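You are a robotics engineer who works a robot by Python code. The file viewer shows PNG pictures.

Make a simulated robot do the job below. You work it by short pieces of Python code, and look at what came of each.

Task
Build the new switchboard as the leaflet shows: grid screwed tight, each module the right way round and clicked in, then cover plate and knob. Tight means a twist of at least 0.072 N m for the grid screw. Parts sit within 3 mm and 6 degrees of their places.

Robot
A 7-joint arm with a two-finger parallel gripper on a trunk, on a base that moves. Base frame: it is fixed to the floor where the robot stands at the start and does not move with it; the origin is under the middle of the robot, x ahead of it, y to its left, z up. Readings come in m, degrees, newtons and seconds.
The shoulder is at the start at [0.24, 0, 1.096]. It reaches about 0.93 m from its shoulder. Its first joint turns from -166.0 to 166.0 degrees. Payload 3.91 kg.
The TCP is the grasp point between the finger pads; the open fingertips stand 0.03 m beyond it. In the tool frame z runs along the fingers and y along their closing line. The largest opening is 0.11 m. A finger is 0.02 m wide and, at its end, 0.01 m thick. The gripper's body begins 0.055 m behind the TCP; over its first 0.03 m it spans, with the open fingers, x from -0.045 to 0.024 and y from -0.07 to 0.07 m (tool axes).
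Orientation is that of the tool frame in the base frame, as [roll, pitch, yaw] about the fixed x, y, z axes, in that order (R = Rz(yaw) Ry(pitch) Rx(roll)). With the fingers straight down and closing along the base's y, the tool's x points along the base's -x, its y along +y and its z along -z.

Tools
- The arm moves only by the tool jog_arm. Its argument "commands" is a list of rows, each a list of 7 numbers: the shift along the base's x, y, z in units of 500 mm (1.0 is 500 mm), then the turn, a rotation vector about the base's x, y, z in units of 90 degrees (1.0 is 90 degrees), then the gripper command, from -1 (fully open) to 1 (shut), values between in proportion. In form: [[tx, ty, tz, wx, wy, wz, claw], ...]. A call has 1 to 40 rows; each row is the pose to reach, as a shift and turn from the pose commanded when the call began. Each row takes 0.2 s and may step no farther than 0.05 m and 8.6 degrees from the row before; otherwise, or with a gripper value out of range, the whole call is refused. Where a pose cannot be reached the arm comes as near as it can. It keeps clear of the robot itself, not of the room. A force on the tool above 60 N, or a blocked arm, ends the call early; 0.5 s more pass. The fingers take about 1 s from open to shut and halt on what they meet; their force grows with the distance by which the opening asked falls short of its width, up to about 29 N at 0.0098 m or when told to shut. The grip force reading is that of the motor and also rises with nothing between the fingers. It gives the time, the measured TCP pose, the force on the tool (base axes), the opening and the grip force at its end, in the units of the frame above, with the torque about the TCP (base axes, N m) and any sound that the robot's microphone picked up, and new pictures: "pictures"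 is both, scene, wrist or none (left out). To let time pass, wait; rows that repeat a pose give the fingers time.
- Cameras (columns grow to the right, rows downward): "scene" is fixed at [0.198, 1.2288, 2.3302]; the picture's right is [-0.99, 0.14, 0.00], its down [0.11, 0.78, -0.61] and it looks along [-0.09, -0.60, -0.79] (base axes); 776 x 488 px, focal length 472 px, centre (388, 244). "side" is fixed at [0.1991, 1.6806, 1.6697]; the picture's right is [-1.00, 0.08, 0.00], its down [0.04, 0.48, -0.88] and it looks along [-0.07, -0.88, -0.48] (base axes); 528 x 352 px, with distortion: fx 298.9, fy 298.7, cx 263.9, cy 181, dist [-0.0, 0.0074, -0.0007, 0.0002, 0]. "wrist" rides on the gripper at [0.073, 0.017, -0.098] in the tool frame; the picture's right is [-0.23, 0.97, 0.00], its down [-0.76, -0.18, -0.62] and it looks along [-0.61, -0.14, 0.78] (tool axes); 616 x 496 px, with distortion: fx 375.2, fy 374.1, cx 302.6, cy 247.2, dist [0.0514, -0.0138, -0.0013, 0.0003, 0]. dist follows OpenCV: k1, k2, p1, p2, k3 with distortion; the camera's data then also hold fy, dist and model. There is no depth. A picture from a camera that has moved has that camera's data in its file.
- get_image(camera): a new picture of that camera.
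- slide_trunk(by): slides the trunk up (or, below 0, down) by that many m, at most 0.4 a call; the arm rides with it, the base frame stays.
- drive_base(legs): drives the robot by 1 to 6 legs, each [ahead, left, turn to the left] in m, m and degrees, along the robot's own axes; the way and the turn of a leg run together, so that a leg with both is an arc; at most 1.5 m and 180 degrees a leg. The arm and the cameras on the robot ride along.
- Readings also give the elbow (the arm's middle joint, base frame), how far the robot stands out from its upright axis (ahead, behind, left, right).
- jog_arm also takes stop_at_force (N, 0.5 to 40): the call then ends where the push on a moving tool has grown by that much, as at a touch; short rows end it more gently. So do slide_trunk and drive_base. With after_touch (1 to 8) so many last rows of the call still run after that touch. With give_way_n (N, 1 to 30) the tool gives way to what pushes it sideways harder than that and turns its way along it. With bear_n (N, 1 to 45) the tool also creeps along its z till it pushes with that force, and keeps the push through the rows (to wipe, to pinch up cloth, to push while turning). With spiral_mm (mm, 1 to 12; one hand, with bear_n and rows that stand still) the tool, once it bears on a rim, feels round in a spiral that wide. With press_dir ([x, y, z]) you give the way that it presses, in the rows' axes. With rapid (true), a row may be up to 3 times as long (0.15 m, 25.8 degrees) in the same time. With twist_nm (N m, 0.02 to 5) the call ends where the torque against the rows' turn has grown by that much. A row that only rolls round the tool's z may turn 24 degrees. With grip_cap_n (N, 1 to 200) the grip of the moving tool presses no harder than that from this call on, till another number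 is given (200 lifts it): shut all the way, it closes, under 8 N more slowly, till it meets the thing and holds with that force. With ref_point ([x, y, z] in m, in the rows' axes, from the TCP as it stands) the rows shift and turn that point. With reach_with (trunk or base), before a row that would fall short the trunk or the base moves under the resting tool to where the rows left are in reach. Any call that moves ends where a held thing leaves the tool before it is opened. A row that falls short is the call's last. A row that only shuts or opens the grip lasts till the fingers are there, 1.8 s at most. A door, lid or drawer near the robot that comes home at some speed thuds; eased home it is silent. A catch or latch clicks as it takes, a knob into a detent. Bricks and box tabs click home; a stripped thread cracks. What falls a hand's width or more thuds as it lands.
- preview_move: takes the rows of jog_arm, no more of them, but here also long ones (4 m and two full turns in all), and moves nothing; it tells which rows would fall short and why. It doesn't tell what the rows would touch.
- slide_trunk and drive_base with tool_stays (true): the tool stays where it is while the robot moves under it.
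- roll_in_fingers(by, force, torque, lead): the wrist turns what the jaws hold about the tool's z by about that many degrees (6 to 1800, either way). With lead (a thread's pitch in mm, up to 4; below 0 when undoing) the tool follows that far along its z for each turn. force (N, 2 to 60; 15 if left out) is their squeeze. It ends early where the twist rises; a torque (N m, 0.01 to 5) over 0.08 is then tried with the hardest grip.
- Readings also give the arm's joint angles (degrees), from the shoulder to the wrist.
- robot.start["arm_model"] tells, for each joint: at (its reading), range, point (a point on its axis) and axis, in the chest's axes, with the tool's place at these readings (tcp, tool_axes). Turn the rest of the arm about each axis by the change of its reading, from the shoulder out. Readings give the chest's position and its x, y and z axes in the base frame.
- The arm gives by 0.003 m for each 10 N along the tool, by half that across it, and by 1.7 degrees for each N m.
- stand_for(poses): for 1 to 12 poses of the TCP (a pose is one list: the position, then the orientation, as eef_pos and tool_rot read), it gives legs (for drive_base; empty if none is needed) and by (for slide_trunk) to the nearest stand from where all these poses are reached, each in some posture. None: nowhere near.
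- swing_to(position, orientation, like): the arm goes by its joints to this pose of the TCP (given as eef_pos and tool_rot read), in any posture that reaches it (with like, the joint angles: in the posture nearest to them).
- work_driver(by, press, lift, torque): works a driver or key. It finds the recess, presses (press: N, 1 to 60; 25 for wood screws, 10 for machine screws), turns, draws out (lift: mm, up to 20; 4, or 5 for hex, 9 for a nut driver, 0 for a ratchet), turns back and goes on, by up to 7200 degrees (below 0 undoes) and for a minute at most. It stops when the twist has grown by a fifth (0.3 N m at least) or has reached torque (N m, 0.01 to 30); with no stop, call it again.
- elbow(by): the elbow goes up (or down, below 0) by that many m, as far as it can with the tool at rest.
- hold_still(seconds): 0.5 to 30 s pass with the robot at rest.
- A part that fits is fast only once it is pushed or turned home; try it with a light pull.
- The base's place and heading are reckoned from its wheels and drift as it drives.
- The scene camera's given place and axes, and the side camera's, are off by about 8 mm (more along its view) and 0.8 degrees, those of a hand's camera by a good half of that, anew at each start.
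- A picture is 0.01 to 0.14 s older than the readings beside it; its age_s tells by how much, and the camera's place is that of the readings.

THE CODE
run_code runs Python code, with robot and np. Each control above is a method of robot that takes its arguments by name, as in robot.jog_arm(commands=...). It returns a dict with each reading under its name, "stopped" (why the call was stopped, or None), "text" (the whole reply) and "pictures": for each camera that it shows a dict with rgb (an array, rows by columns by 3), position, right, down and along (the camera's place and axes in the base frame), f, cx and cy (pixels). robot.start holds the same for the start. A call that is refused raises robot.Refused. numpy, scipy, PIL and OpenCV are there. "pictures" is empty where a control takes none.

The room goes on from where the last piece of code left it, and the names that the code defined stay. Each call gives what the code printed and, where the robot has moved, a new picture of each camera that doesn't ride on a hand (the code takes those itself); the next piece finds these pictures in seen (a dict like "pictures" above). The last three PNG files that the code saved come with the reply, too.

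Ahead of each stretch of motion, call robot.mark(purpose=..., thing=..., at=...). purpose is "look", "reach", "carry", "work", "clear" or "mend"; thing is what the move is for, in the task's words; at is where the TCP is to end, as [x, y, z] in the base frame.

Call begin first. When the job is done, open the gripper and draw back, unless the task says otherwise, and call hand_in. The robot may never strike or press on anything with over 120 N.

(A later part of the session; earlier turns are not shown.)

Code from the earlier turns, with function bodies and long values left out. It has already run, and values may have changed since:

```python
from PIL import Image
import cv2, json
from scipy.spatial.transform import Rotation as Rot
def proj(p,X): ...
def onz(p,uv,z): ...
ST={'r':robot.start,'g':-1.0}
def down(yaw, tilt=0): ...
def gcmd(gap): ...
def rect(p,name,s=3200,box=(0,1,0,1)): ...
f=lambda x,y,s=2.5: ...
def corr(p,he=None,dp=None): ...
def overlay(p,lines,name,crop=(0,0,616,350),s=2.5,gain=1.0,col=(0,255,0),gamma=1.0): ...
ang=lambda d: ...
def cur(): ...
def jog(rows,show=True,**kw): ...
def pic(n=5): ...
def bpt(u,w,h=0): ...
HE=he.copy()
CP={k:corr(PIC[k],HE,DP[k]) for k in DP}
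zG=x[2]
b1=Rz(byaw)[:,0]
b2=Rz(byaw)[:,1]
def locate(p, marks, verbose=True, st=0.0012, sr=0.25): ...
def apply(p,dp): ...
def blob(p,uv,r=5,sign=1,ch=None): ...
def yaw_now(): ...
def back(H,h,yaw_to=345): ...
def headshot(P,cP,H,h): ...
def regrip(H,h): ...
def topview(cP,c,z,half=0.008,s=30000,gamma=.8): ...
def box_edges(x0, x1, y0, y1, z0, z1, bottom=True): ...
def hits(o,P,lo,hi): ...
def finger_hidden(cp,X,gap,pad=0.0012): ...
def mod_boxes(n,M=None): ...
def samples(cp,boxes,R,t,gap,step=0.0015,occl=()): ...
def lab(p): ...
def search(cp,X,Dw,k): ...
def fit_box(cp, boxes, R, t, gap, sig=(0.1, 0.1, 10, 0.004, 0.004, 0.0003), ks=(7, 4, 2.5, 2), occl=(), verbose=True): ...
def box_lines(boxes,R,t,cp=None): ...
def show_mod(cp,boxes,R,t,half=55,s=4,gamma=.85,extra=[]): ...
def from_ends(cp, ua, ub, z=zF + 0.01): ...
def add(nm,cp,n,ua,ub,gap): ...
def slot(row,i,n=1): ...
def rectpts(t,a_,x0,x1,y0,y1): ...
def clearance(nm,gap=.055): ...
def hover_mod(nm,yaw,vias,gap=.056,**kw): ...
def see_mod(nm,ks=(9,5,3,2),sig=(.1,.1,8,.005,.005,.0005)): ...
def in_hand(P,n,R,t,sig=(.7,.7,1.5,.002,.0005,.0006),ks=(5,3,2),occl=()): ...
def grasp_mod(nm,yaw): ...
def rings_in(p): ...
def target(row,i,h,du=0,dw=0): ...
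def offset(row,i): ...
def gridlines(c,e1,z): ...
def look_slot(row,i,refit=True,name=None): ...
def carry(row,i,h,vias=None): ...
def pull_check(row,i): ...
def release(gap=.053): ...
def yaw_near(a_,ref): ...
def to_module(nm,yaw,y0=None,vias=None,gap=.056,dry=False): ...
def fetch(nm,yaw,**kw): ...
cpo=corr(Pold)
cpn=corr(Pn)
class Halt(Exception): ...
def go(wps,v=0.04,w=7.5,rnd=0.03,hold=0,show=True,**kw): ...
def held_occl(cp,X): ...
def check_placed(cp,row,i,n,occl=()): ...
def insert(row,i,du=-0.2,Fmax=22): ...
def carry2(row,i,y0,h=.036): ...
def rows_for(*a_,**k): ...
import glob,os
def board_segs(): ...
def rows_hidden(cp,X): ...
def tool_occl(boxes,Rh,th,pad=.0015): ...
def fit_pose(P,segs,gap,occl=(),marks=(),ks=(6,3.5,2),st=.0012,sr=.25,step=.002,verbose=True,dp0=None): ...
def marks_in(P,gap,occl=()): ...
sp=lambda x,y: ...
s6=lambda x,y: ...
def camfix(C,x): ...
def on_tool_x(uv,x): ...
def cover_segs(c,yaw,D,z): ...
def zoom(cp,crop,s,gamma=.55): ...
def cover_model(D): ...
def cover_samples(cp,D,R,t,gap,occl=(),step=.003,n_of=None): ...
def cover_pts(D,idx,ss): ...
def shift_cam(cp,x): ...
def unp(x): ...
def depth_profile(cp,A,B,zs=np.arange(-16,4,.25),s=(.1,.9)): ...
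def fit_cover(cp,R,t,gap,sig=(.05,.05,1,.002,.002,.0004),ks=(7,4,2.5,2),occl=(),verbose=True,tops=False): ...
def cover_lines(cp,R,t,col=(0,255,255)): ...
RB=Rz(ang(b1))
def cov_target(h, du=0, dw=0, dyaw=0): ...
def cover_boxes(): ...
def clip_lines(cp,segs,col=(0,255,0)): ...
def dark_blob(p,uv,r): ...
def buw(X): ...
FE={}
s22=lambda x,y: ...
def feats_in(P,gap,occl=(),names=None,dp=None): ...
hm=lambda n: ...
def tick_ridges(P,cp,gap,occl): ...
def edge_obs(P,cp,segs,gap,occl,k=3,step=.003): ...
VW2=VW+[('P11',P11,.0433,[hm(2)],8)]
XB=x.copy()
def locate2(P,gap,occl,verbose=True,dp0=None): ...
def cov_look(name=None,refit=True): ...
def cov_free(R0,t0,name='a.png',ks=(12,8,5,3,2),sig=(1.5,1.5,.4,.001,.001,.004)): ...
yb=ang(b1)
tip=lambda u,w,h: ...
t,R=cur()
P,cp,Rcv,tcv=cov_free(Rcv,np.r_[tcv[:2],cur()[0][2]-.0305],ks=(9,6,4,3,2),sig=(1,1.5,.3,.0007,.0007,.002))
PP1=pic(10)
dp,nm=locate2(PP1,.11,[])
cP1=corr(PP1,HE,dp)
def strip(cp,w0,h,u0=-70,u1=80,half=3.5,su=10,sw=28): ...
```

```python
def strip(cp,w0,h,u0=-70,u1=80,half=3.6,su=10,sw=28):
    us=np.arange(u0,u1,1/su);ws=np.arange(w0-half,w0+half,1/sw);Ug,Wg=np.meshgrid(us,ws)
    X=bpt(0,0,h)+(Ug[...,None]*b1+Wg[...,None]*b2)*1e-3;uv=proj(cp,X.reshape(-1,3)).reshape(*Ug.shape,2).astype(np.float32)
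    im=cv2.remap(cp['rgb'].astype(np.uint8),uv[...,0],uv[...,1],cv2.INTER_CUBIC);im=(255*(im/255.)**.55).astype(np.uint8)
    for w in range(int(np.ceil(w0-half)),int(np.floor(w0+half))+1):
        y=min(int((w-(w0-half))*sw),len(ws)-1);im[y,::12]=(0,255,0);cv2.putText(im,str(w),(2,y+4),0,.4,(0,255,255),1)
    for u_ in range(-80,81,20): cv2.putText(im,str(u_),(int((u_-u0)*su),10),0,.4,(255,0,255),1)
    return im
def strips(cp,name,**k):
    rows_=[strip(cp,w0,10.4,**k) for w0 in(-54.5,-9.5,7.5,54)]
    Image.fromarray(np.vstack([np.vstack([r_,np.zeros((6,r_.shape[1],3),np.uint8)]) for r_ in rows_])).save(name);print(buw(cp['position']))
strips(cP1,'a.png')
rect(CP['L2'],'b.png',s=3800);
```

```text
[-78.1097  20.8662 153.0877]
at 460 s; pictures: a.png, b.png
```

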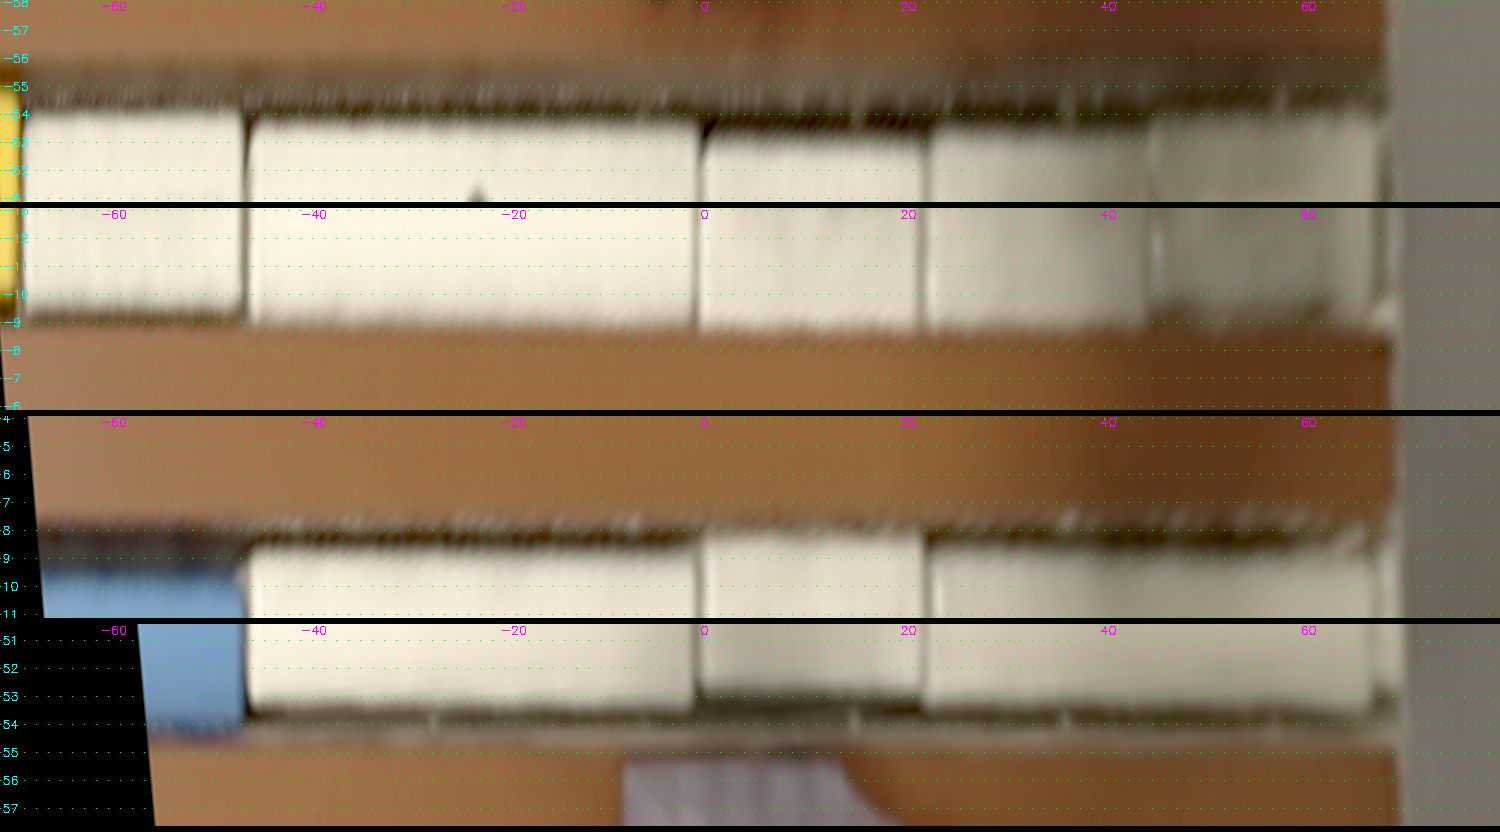

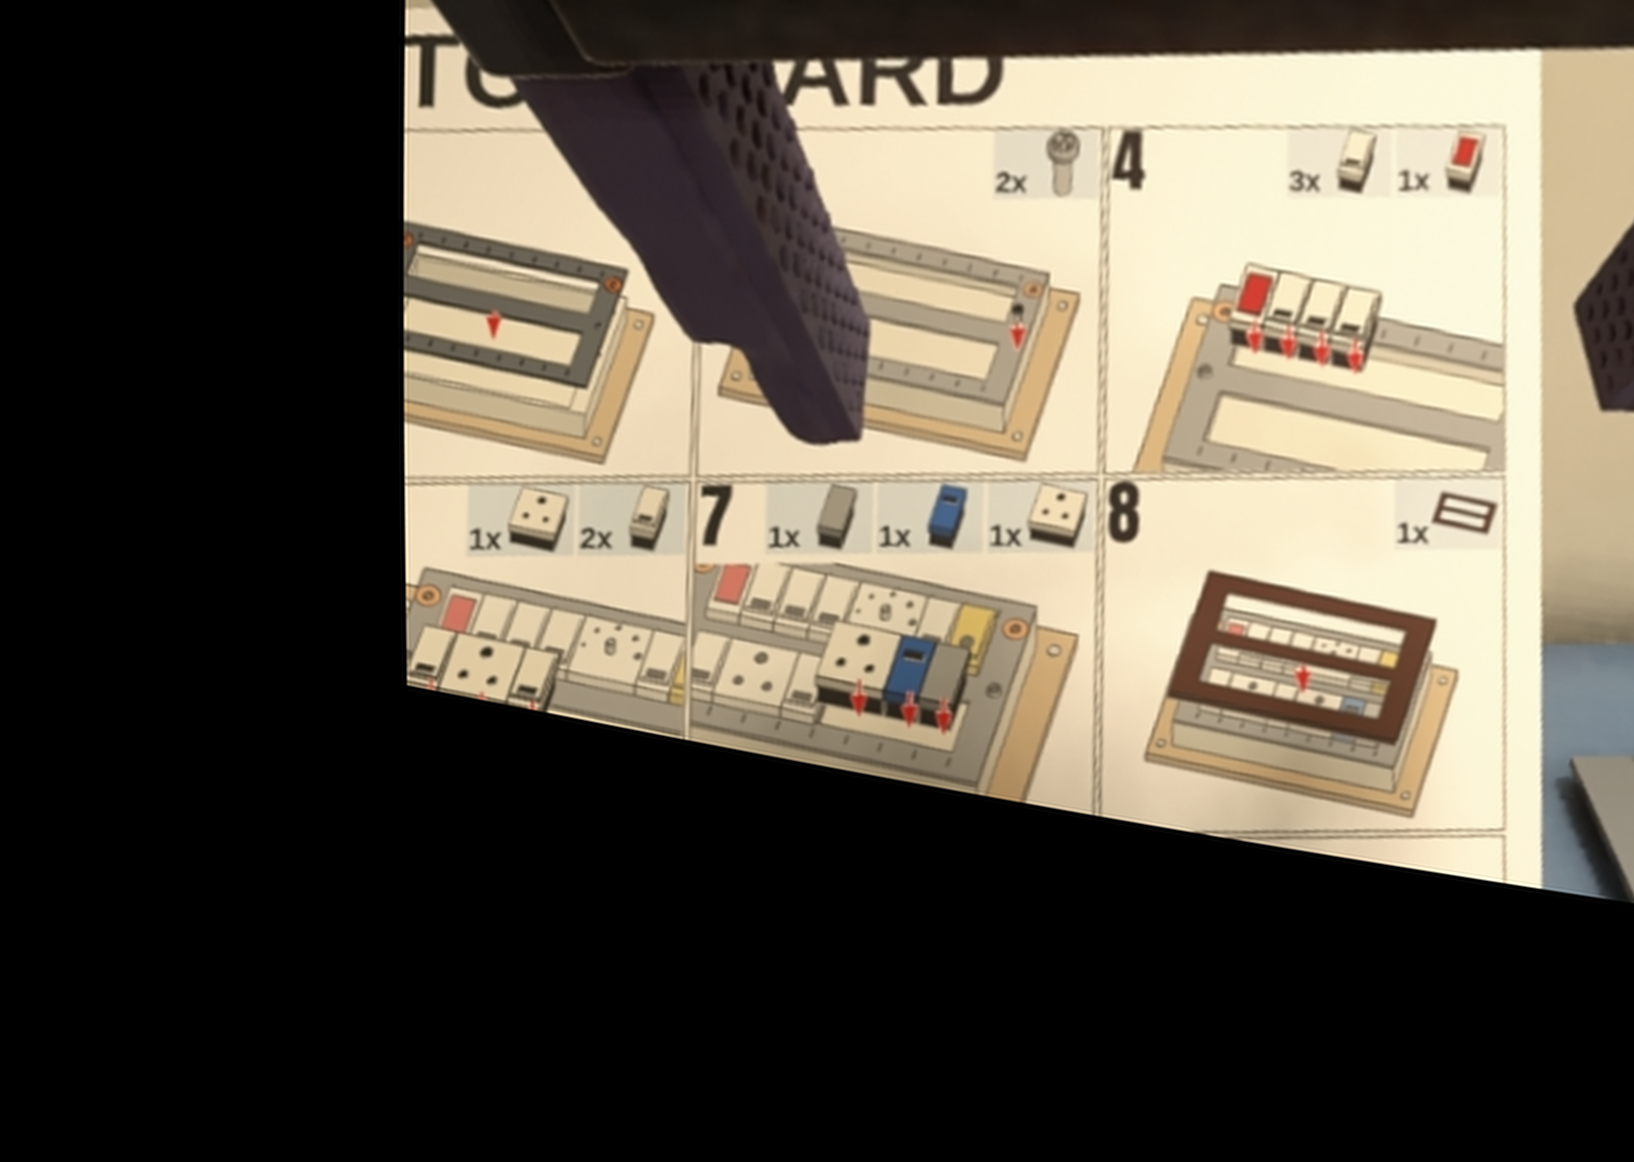

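```python
def strips2(lst,name,u0,u1,su=10):
    cols=[]
    for cp,h in lst:
        rows_=[strip(cp,w0,h,u0=u0,u1=u1,su=su) for w0 in(-54.5,-9.5,7.5,54)]
        cols.append(np.vstack([np.vstack([r_,np.zeros((6,r_.shape[1],3),np.uint8)]) for r_ in rows_]));cols.append(np.zeros((cols[-1].shape[0],8,3),np.uint8));print(buw(cp['position']).round(1))
    Image.fromarray(np.hstack(cols)).save(name)
cB={nm:corr(PP,HE,XB[6*vi:6*vi+6]) for vi,(nm,PP,*_) in enumerate(VW2)}
strips2([(cB['P11'],10.4),(cB['P13'],10.4),(cB['rel17'],10.4)],'a.png',36,96)
strips2([(cB['P14'],10.4),(cB['P16'],10.4),(cB['rel17'],10.4),(cB['V5'],10.4)],'b.png',-96,-36,su=7.5)
Image.fromarray(np.hstack([overlay(cpn,[],None,s=1.5),overlay(cpo,[],None,s=1.5)])).save('c.png')
```

```text
[-31.7  51.4 180.4]
[-67.8  53.4 172.4]
[-157.4   53.3  143.5]
[ 55.    9.3 174.1]
[ 21.1   8.  175.2]
[-157.4   53.3  143.5]
[-108.9   22.1  166.4]
at 460 s; pictures: a.png, b.png, c.png
```

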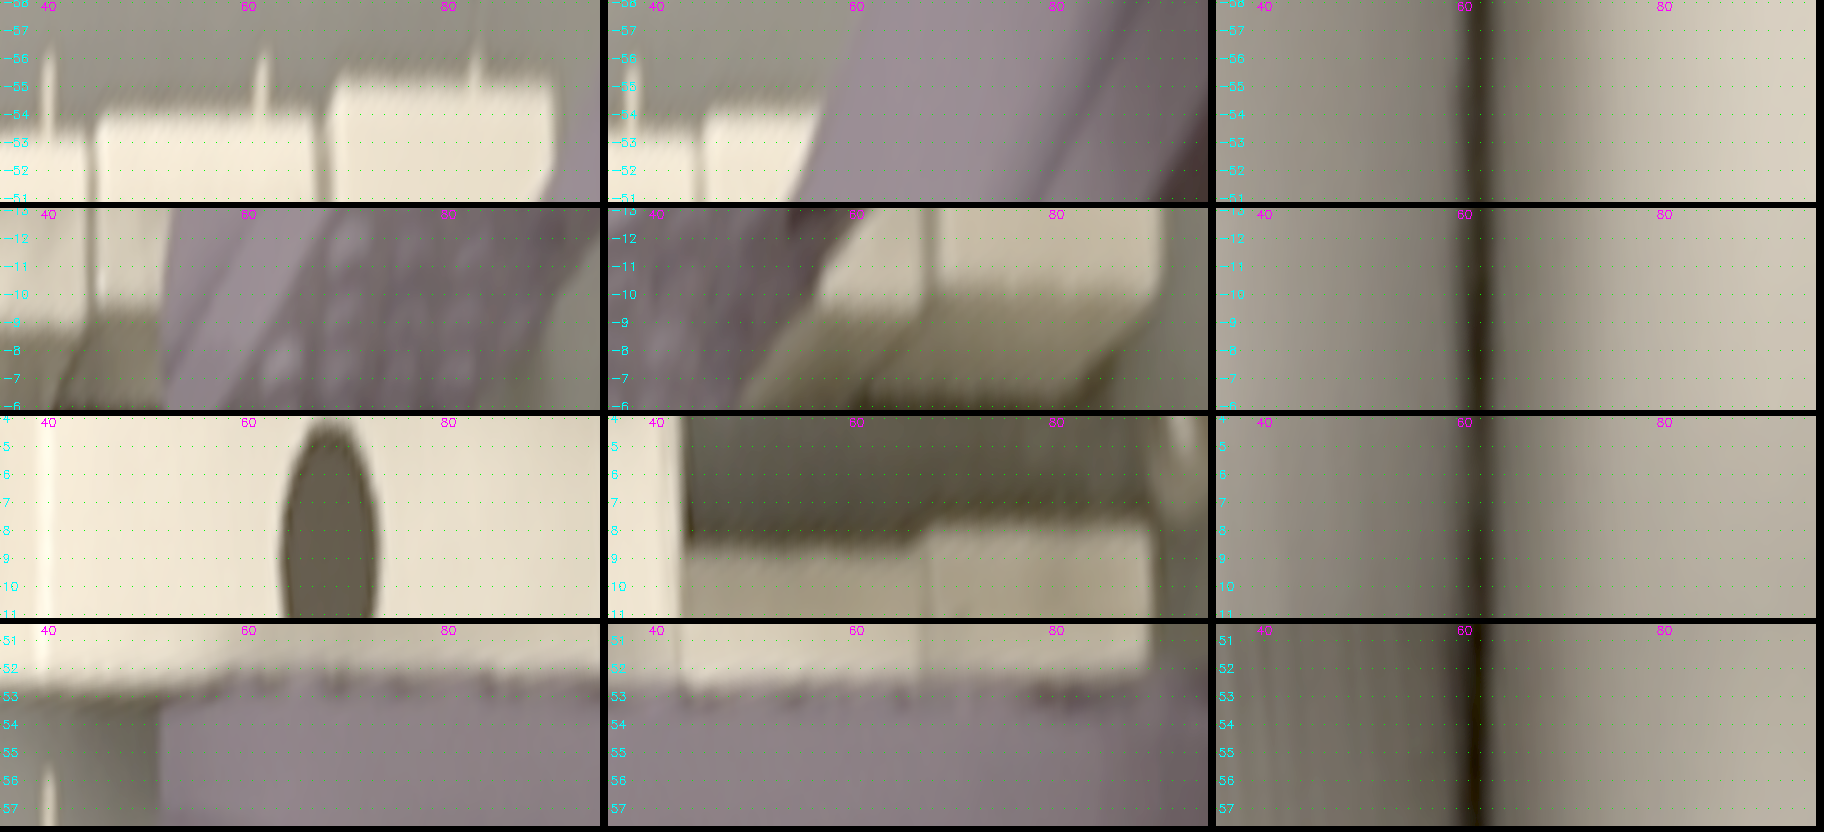

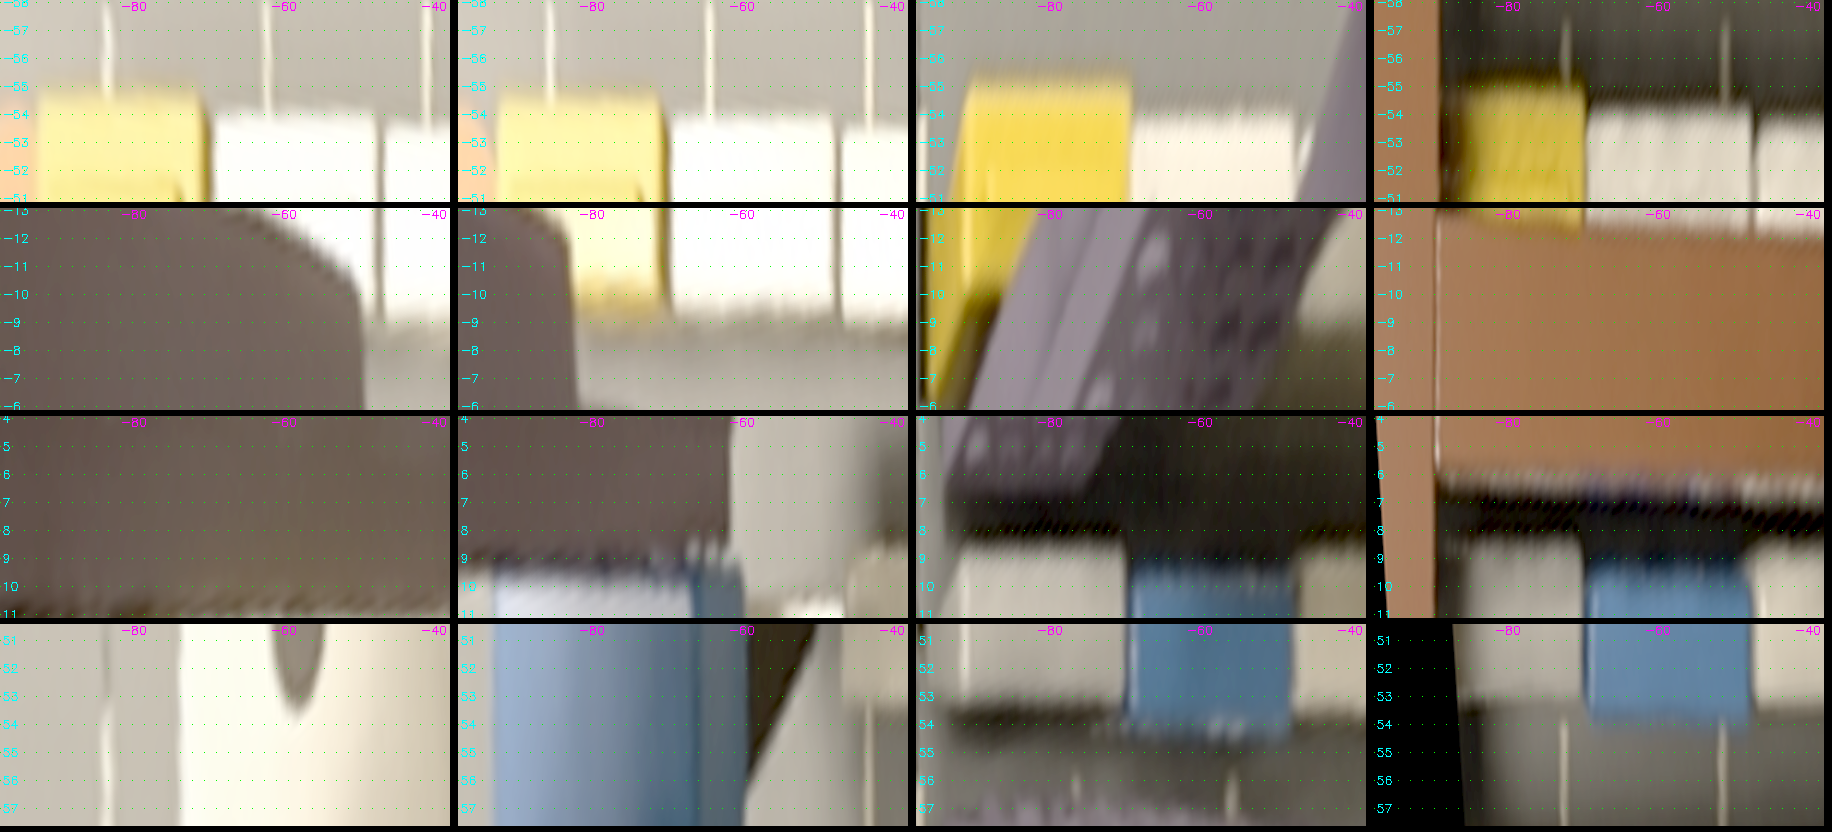

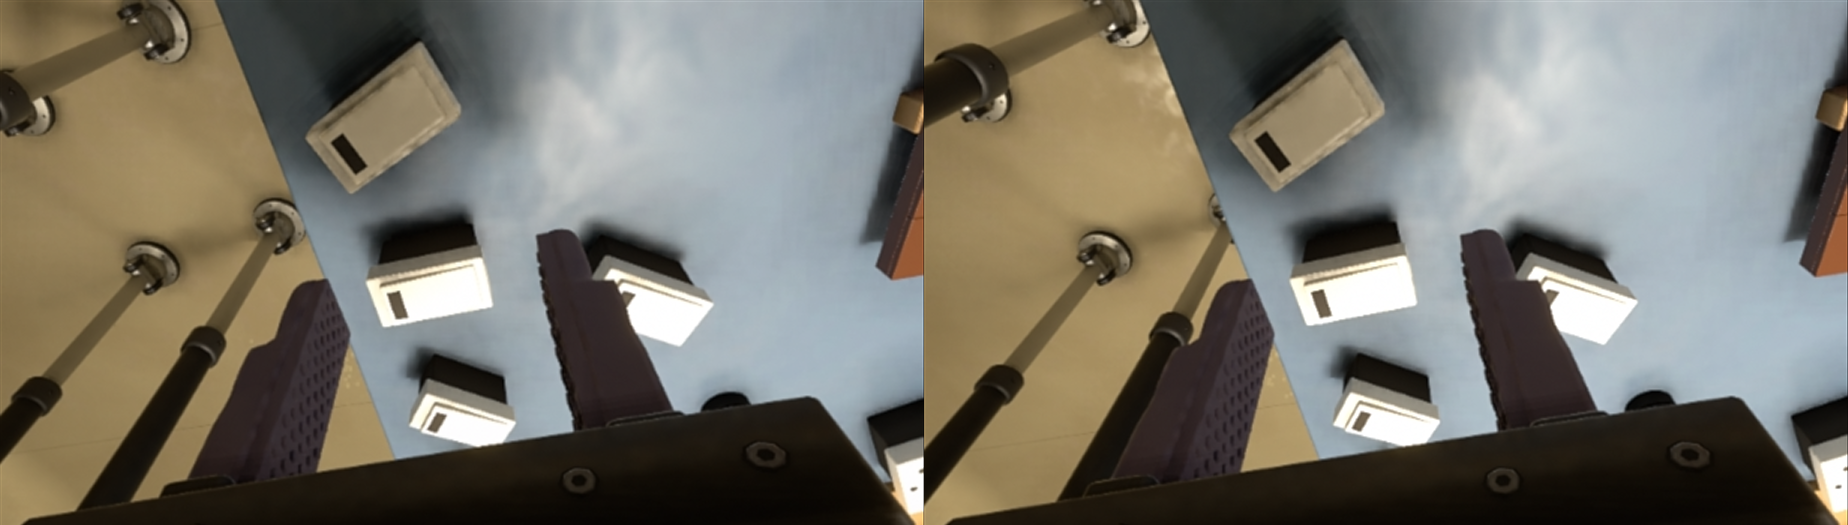

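```python
r=jog([[0,0,0,0,0,0,-1]]*8,bear_n=35);print(r['text'])
P,cp,Rcv,tcv=cov_free(Rcv,np.r_[tcv[:2],cur()[0][2]-.0305],ks=(9,6,4,3,2),sig=(1,1.5,.3,.0007,.0007,.002));print('tips',buw(cur()[0])-[0,0,30.5]);overlay(cp,[],'a.png',gamma=.7);strips(cp,'b.png')
```

```text
t 461.9 est [0.7359 0.4328 0.8991] yaw 79.59 lean [-0.16  0.3 ] F [-1.7, 0.1, 33.1] M [-0.04, 0.32, 0.01] gap 0.1098 gf 0.1 q [-84, 90, 86, 94, 90, 94, 91] | stopped: None
   > mean force: [-0.19, 0.1, 27.88]
time_s: 461.9
eef_pos: [0.7367, 0.4323, 0.8992]
tool_rot: [179.8, 0.3, -100.4]
force: [-1.7, 0.1, 33.1]
mean force: [-0.19, 0.1, 27.88]
moment: [-0.04, 0.32, 0.01]
finger_gap: 0.1098
gripper_force: 0.1
joint angles: [-84.2, 89.5, 86.4, 93.5, 90.5, 94.0, 91.2]
elbow: [0.3782, 0.4535, 1.0784]
joints allow a turn about the tool's z of: [80.0, -260.0]
trunk travel left (down, up): [-0.595, 0.087]
robot x, y, heading: [0.064, 0.1024, 0.0]
stands out: [0.74, 0.34, 0.415, 0.34]
chest position: [0.204, 0.1014, 1.0811]
chest axes: [[1.0, -0.001, 0.0025], [0.001, 1.0, 0.0012], [-0.0025, -0.0012, 1.0]]
locate: drot [-0.01 -0.15  0.13] dpos [-0.85 -0.4  -0.38] res [0.1 0.1 0.1 0.  0.  0.3 0.7 0.2 0.2 0.2 0.8 0.7 1.6]
 cover fit: n 363 inl 0.73 d [-0.09  0.02 -0.01] rot [-0.16  0.12  0.11] {'o0': (-0.0, 48), 'o2': (0.1, 23), 'n0_': (0.0, 66), 'n2_': (-0.3, 44), 'f0': (-0.0, 44), 'f0_': (0.6, 71), 'f2': (-0.1, 67)}
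  cover centre [ 0.49  0.04 13.77] rot [0.3  0.1  0.15] | ends [-89.51  -0.2   13.92] [90.49  0.28 13.61]
tips [-0.1127 -1.2764 13.3953]
[-78.7448  21.272  151.9412]
at 462 s; pictures: scene, side, a.png, b.png
```

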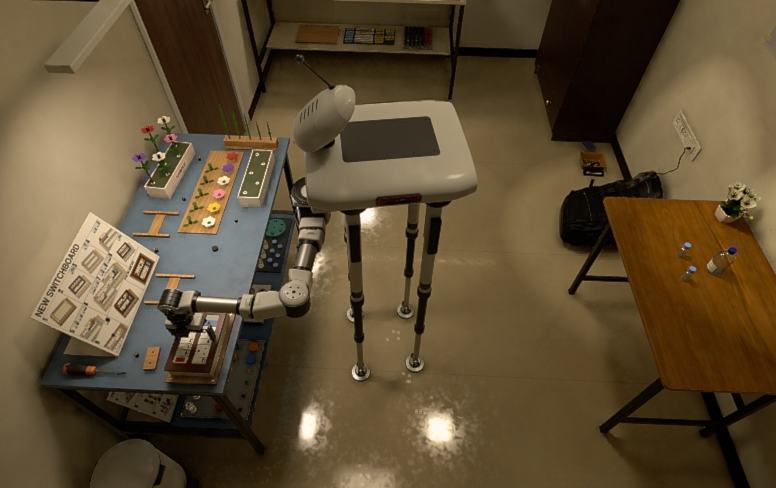

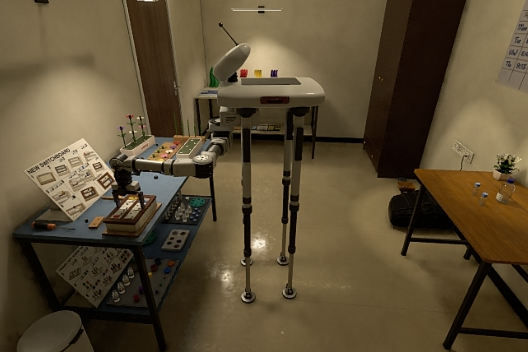

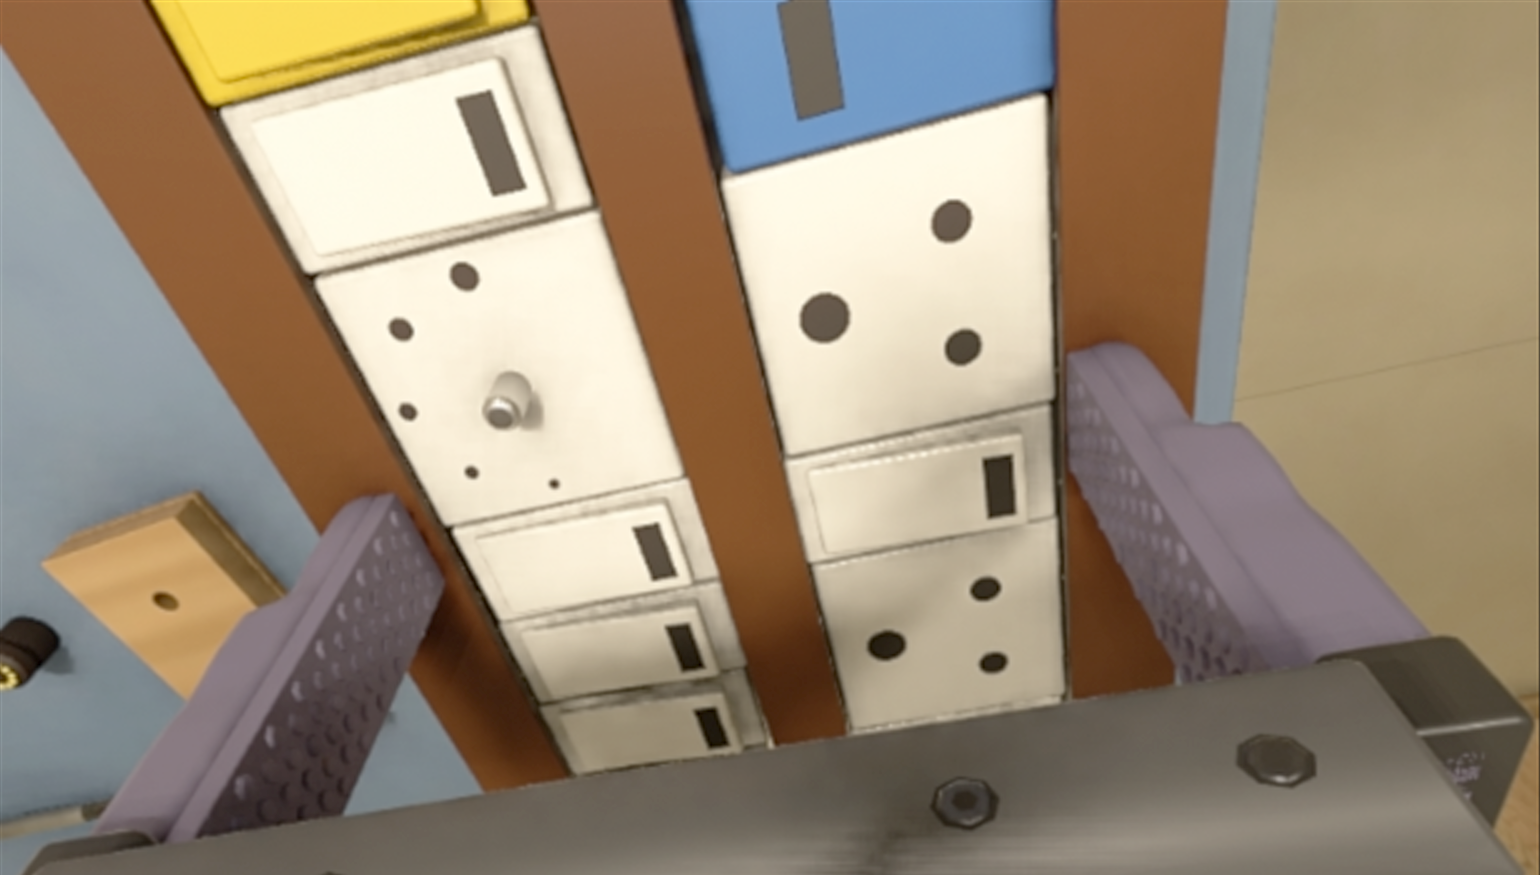

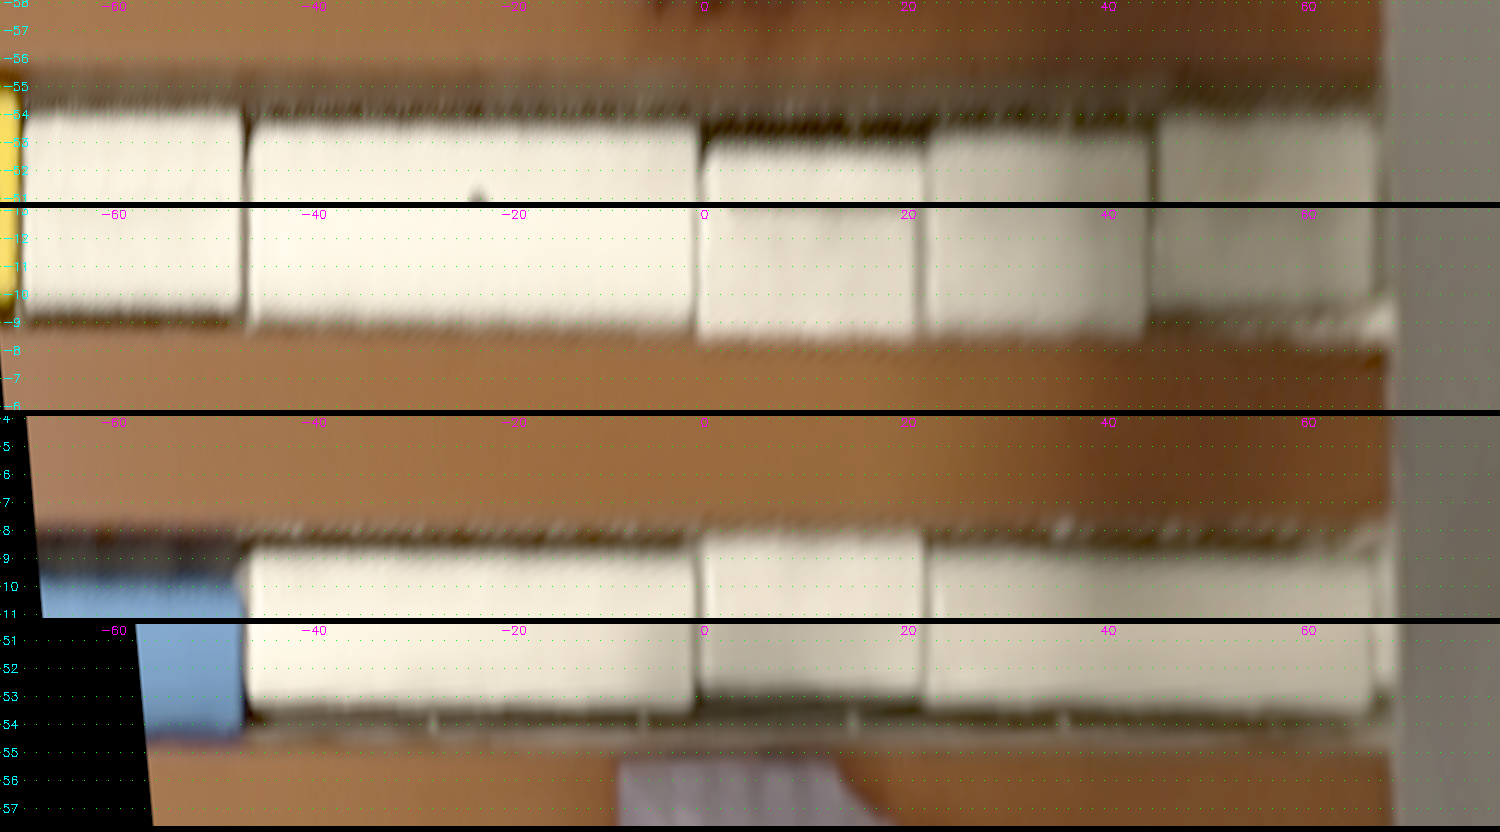

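```python
PP2=pic(10)
marks2={'m06':((495,140),14.0,4),'m03':((652,550),14.0,4),'m02':((686,646),14.,4),'m01':((712,727),14.,4),'m13':((1000,485),14.,4)}
def mod_marks(P,cp):
    out={}
    for k,(px,h,r) in marks2.items():
        X=onz(cP1,f(*px),zG+h*1e-3);z=(X-cp['position'])@cp['along'];v=dark_blob(P,proj(cp,X),r*1e-3/z*375*.92)
        if v is not None: out[k]=buw(onz(cp,v,zG+h*1e-3))[:2].round(2)
    for k,v in feats_in(P,.11,[]).items():
        if k[0]!='m': out[k]=(buw(onz(cp,v,zG+FE[k][0][2]*1e-3))-FE[k][0])[:2].round(2)
    return out
STAT=['rg5','rg4','rg3','rg2','rg1','k1a','k1b','k1e','k2a']
def loc3(P,g=.11,occl=()):
    o=feats_in(P,g,occl,names=STAT);return locate(P,[(bpt(*FE[k][0]),v) for k,v in o.items()],True,st=.002,sr=.3)
cP1=corr(PP1,HE,loc3(PP1));cP2=corr(PP2,HE,loc3(PP2))
m1,m2=mod_marks(PP1,cP1),mod_marks(PP2,cP2)
for k in m1: print(k,m1[k],m2.get(k))
for nm in('P11','P13','P14','rel14','P16','V5'):
    PP=[v[1] for v in VW2 if v[0]==nm][0];print(nm,{k:v.tolist() for k,v in mod_marks(PP,cB[nm]).items() if k[0]=='m'})
def top(cp,h=10.4,s=9):
    us=np.arange(-75,75,1/s);ws=np.arange(-80,80,1/s)[::1];Ug,Wg=np.meshgrid(us,ws);X=bpt(0,0,h)+(Ug[...,None]*b1+Wg[...,None]*b2)*1e-3
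    uv=proj(cp,X.reshape(-1,3)).reshape(*Ug.shape,2).astype(np.float32);return cv2.remap(cp['rgb'].astype(np.float32),uv[...,0],uv[...,1],cv2.INTER_CUBIC)
A_,B_=top(cP1),top(cP2);d=np.log(B_.mean(2).clip(1)+15)-np.log(A_.mean(2).clip(1)+15)
Image.fromarray(np.clip(128+d*300,0,255).astype(np.uint8)).save('a.png')
```

```text
locate: drot [-0.04 -0.05  0.02] dpos [-0.06 -0.01 -0.03] res [0.1 0.1 0.  0.  0.1 0.1 0.  0.1 0.1]
locate: drot [-0.02 -0.1   0.01] dpos [-0.08  0.02 -0.05] res [0.1 0.  0.1 0.1 0.1 0.2 0.  0.1 0.2]
m06 [-56.97 -19.33] None
m03 [ 11.09 -18.08] [ 11.05 -17.56]
m02 [ 34.24 -18.43] [ 34.27 -18.46]
m01 [ 56.57 -19.06] [ 56.71 -19.07]
m13 [11.28 43.13] [11.26 43.14]
rg5 [-0.05  0.  ] [-0.03 -0.01]
rg4 [ 0.02 -0.01] [-0.   -0.02]
rg3 [ 0.01 -0.01] [ 0.02 -0.03]
rg2 [0.01 0.01] [-0.01  0.03]
k1a [-0.03  0.  ] [-0.04 -0.01]
k1b [ 0.03 -0.03] [ 0.05 -0.03]
k2a [0.01 0.  ] [0.01 0.02]
k1e [0.03 0.  ] [0.04 0.  ]
rg1 [-0.02  0.06] [-0.03  0.08]
k2e [ 0.3  -0.27] [ 0.33 -0.26]
k2b [-0.41  0.28] [-0.39  0.28]
P11 {'m03': [11.14, -18.42], 'm02': [34.03, -18.76]}
P13 {'m03': [11.28, -18.41]}
P14 {'m06': [-56.7, -19.37]}
rel14 {'m13': [11.03, 43.07]}
P16 {'m06': [-56.69, -19.32]}
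V5 {'m06': [-56.85, -19.29], 'm03': [11.88, -19.78], 'm02': [34.07, -18.49], 'm13': [11.56, 43.2]}
at 462 s; pictures: a.png
```

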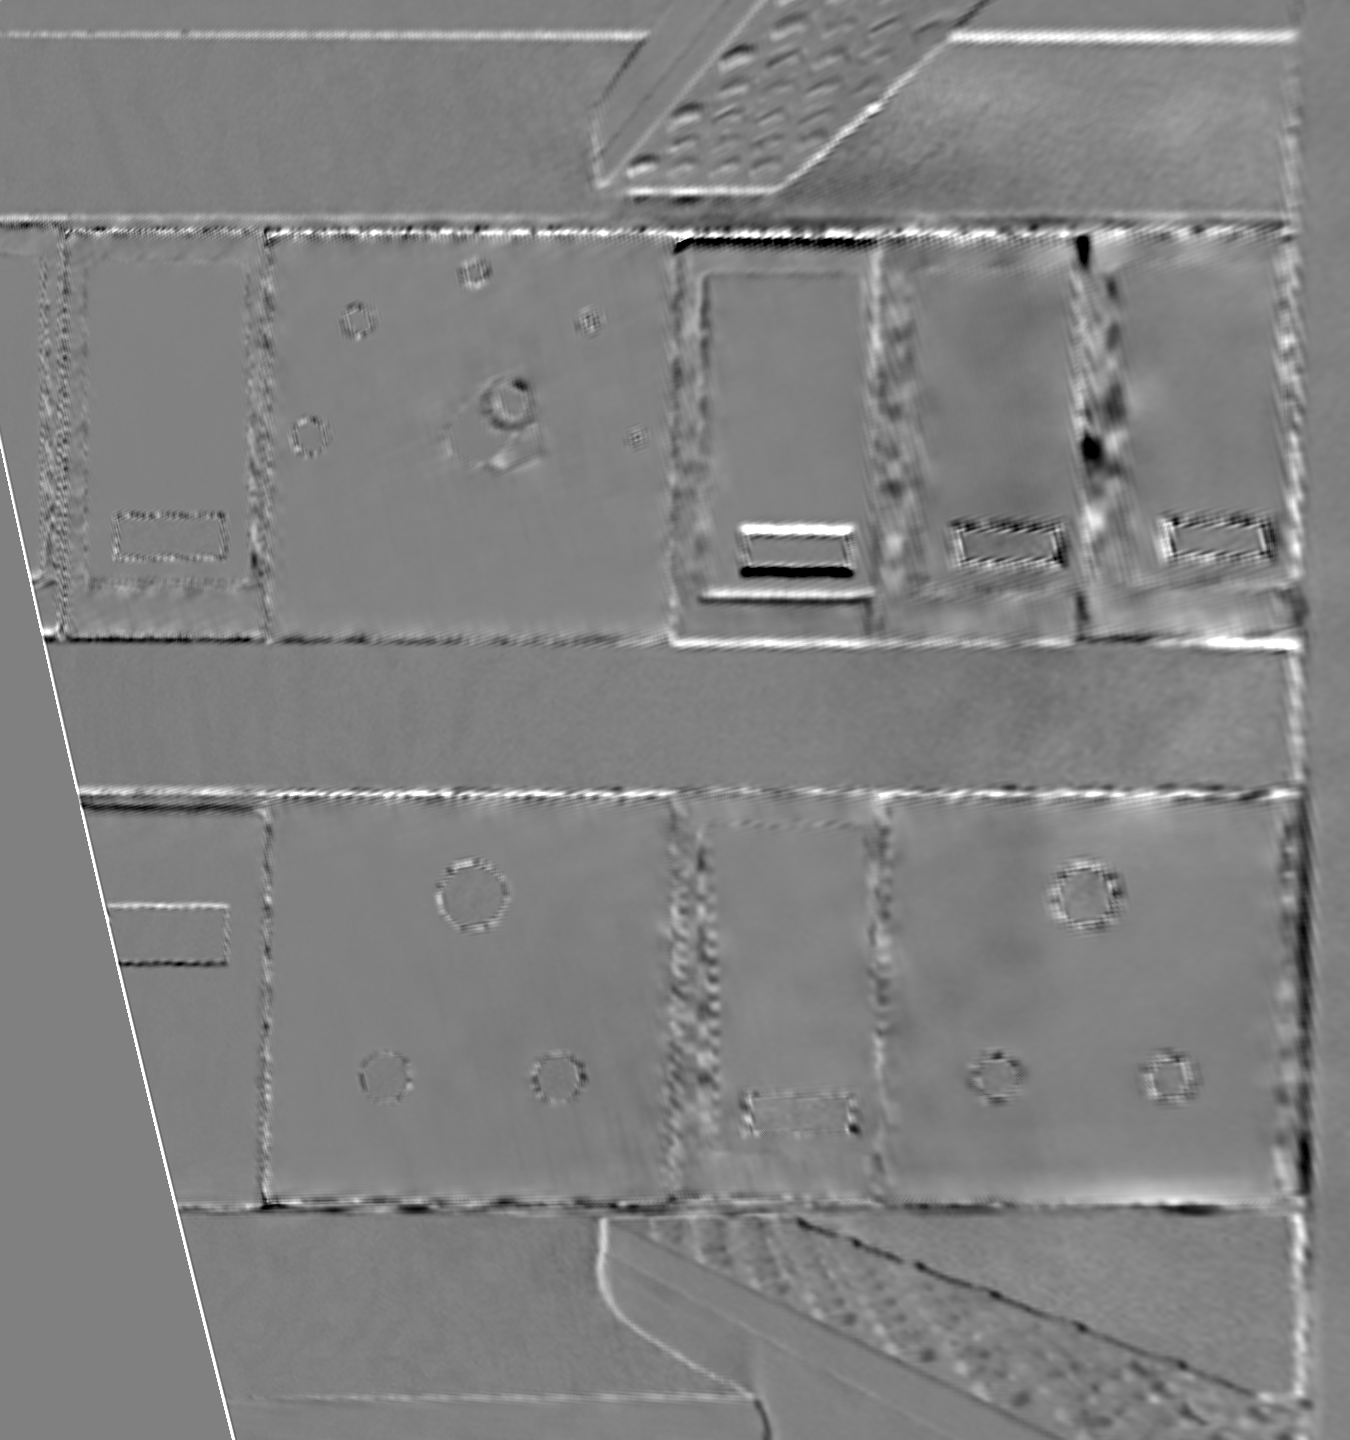

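```python
robot.mark(purpose='work',thing='cover plate',at=tip(0,0,8).tolist())
def slide_rows(seq):
    return [[*((b1*du+b2*dw)*1e-3/.5),0,0,0,-1] for du,dw in seq]
r=jog(slide_rows([(0,0)]*4+[(0,.4),(0,.8),(0,1.2),(0,1.5)]+[(0,1.5)]*3),bear_n=6)
def cov_state(name='a.png'):
    global Rcv,tcv
    P=pic(8);cp=apply(P,loc3(P));tp=buw(cur()[0])-[0,0,30.5]
    Rcv,tcv,q=fit_cover(cp,Rcv,np.r_[tcv[:2],zG+tp[2]*1e-3],.11,sig=(1,1.5,.3,.0007,.0007,.002),ks=(9,6,4,3,2),verbose=False)
    e=np.degrees(Rot.from_matrix(RB.T@Rcv).as_rotvec());print('  cover',buw(tcv).round(2),'rot',e.round(2),'| ends',buw(tcv+Rcv@[-.09,0,0]).round(2),buw(tcv+Rcv@[.09,0,0]).round(2),'inl %.2f'%q,'tips',tp.round(2))
    print('  ',{k:v.tolist() for k,v in mod_marks(P,cp).items() if k[0]=='m' or k=='usb'})
    overlay(cp,[],name,gamma=.7);strips(cp,'b.png');return P,cp
PP3,cP3=cov_state()
```

```text
t 464.3 est [0.7342 0.4328 0.8975] yaw 79.65 lean [-0.4   0.16] F [1.0, 0.6, 5.8] M [-0.01, 0.2, 0.0] gap 0.1097 gf 0.2 q [-84, 90, 86, 94, 90, 94, 91] | stopped: None
   > mean force: [1.5, -0.26, 4.51]
locate: drot [-0.11 -0.14  0.1 ] dpos [-0.19 -0.33 -0.11] res [0.1 0.  0.1 0.  0.1 0.1 0.1 0.1 0.1]
  cover [ 0.49 -0.29 12.01] rot [1.11 2.19 0.14] | ends [-89.45  -0.55  15.45] [90.42 -0.04  8.57] inl 0.70 tips [-0.15 -0.18 12.09]
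   {'m06': [-56.95, -19.36], 'm03': [11.18, -18.25], 'm02': [34.19, -18.43], 'm01': [56.54, -19.05], 'm13': [11.25, 43.14]}
[-78.2674  21.9433 151.1015]
at 464 s; pictures: scene, side, a.png, b.png
```

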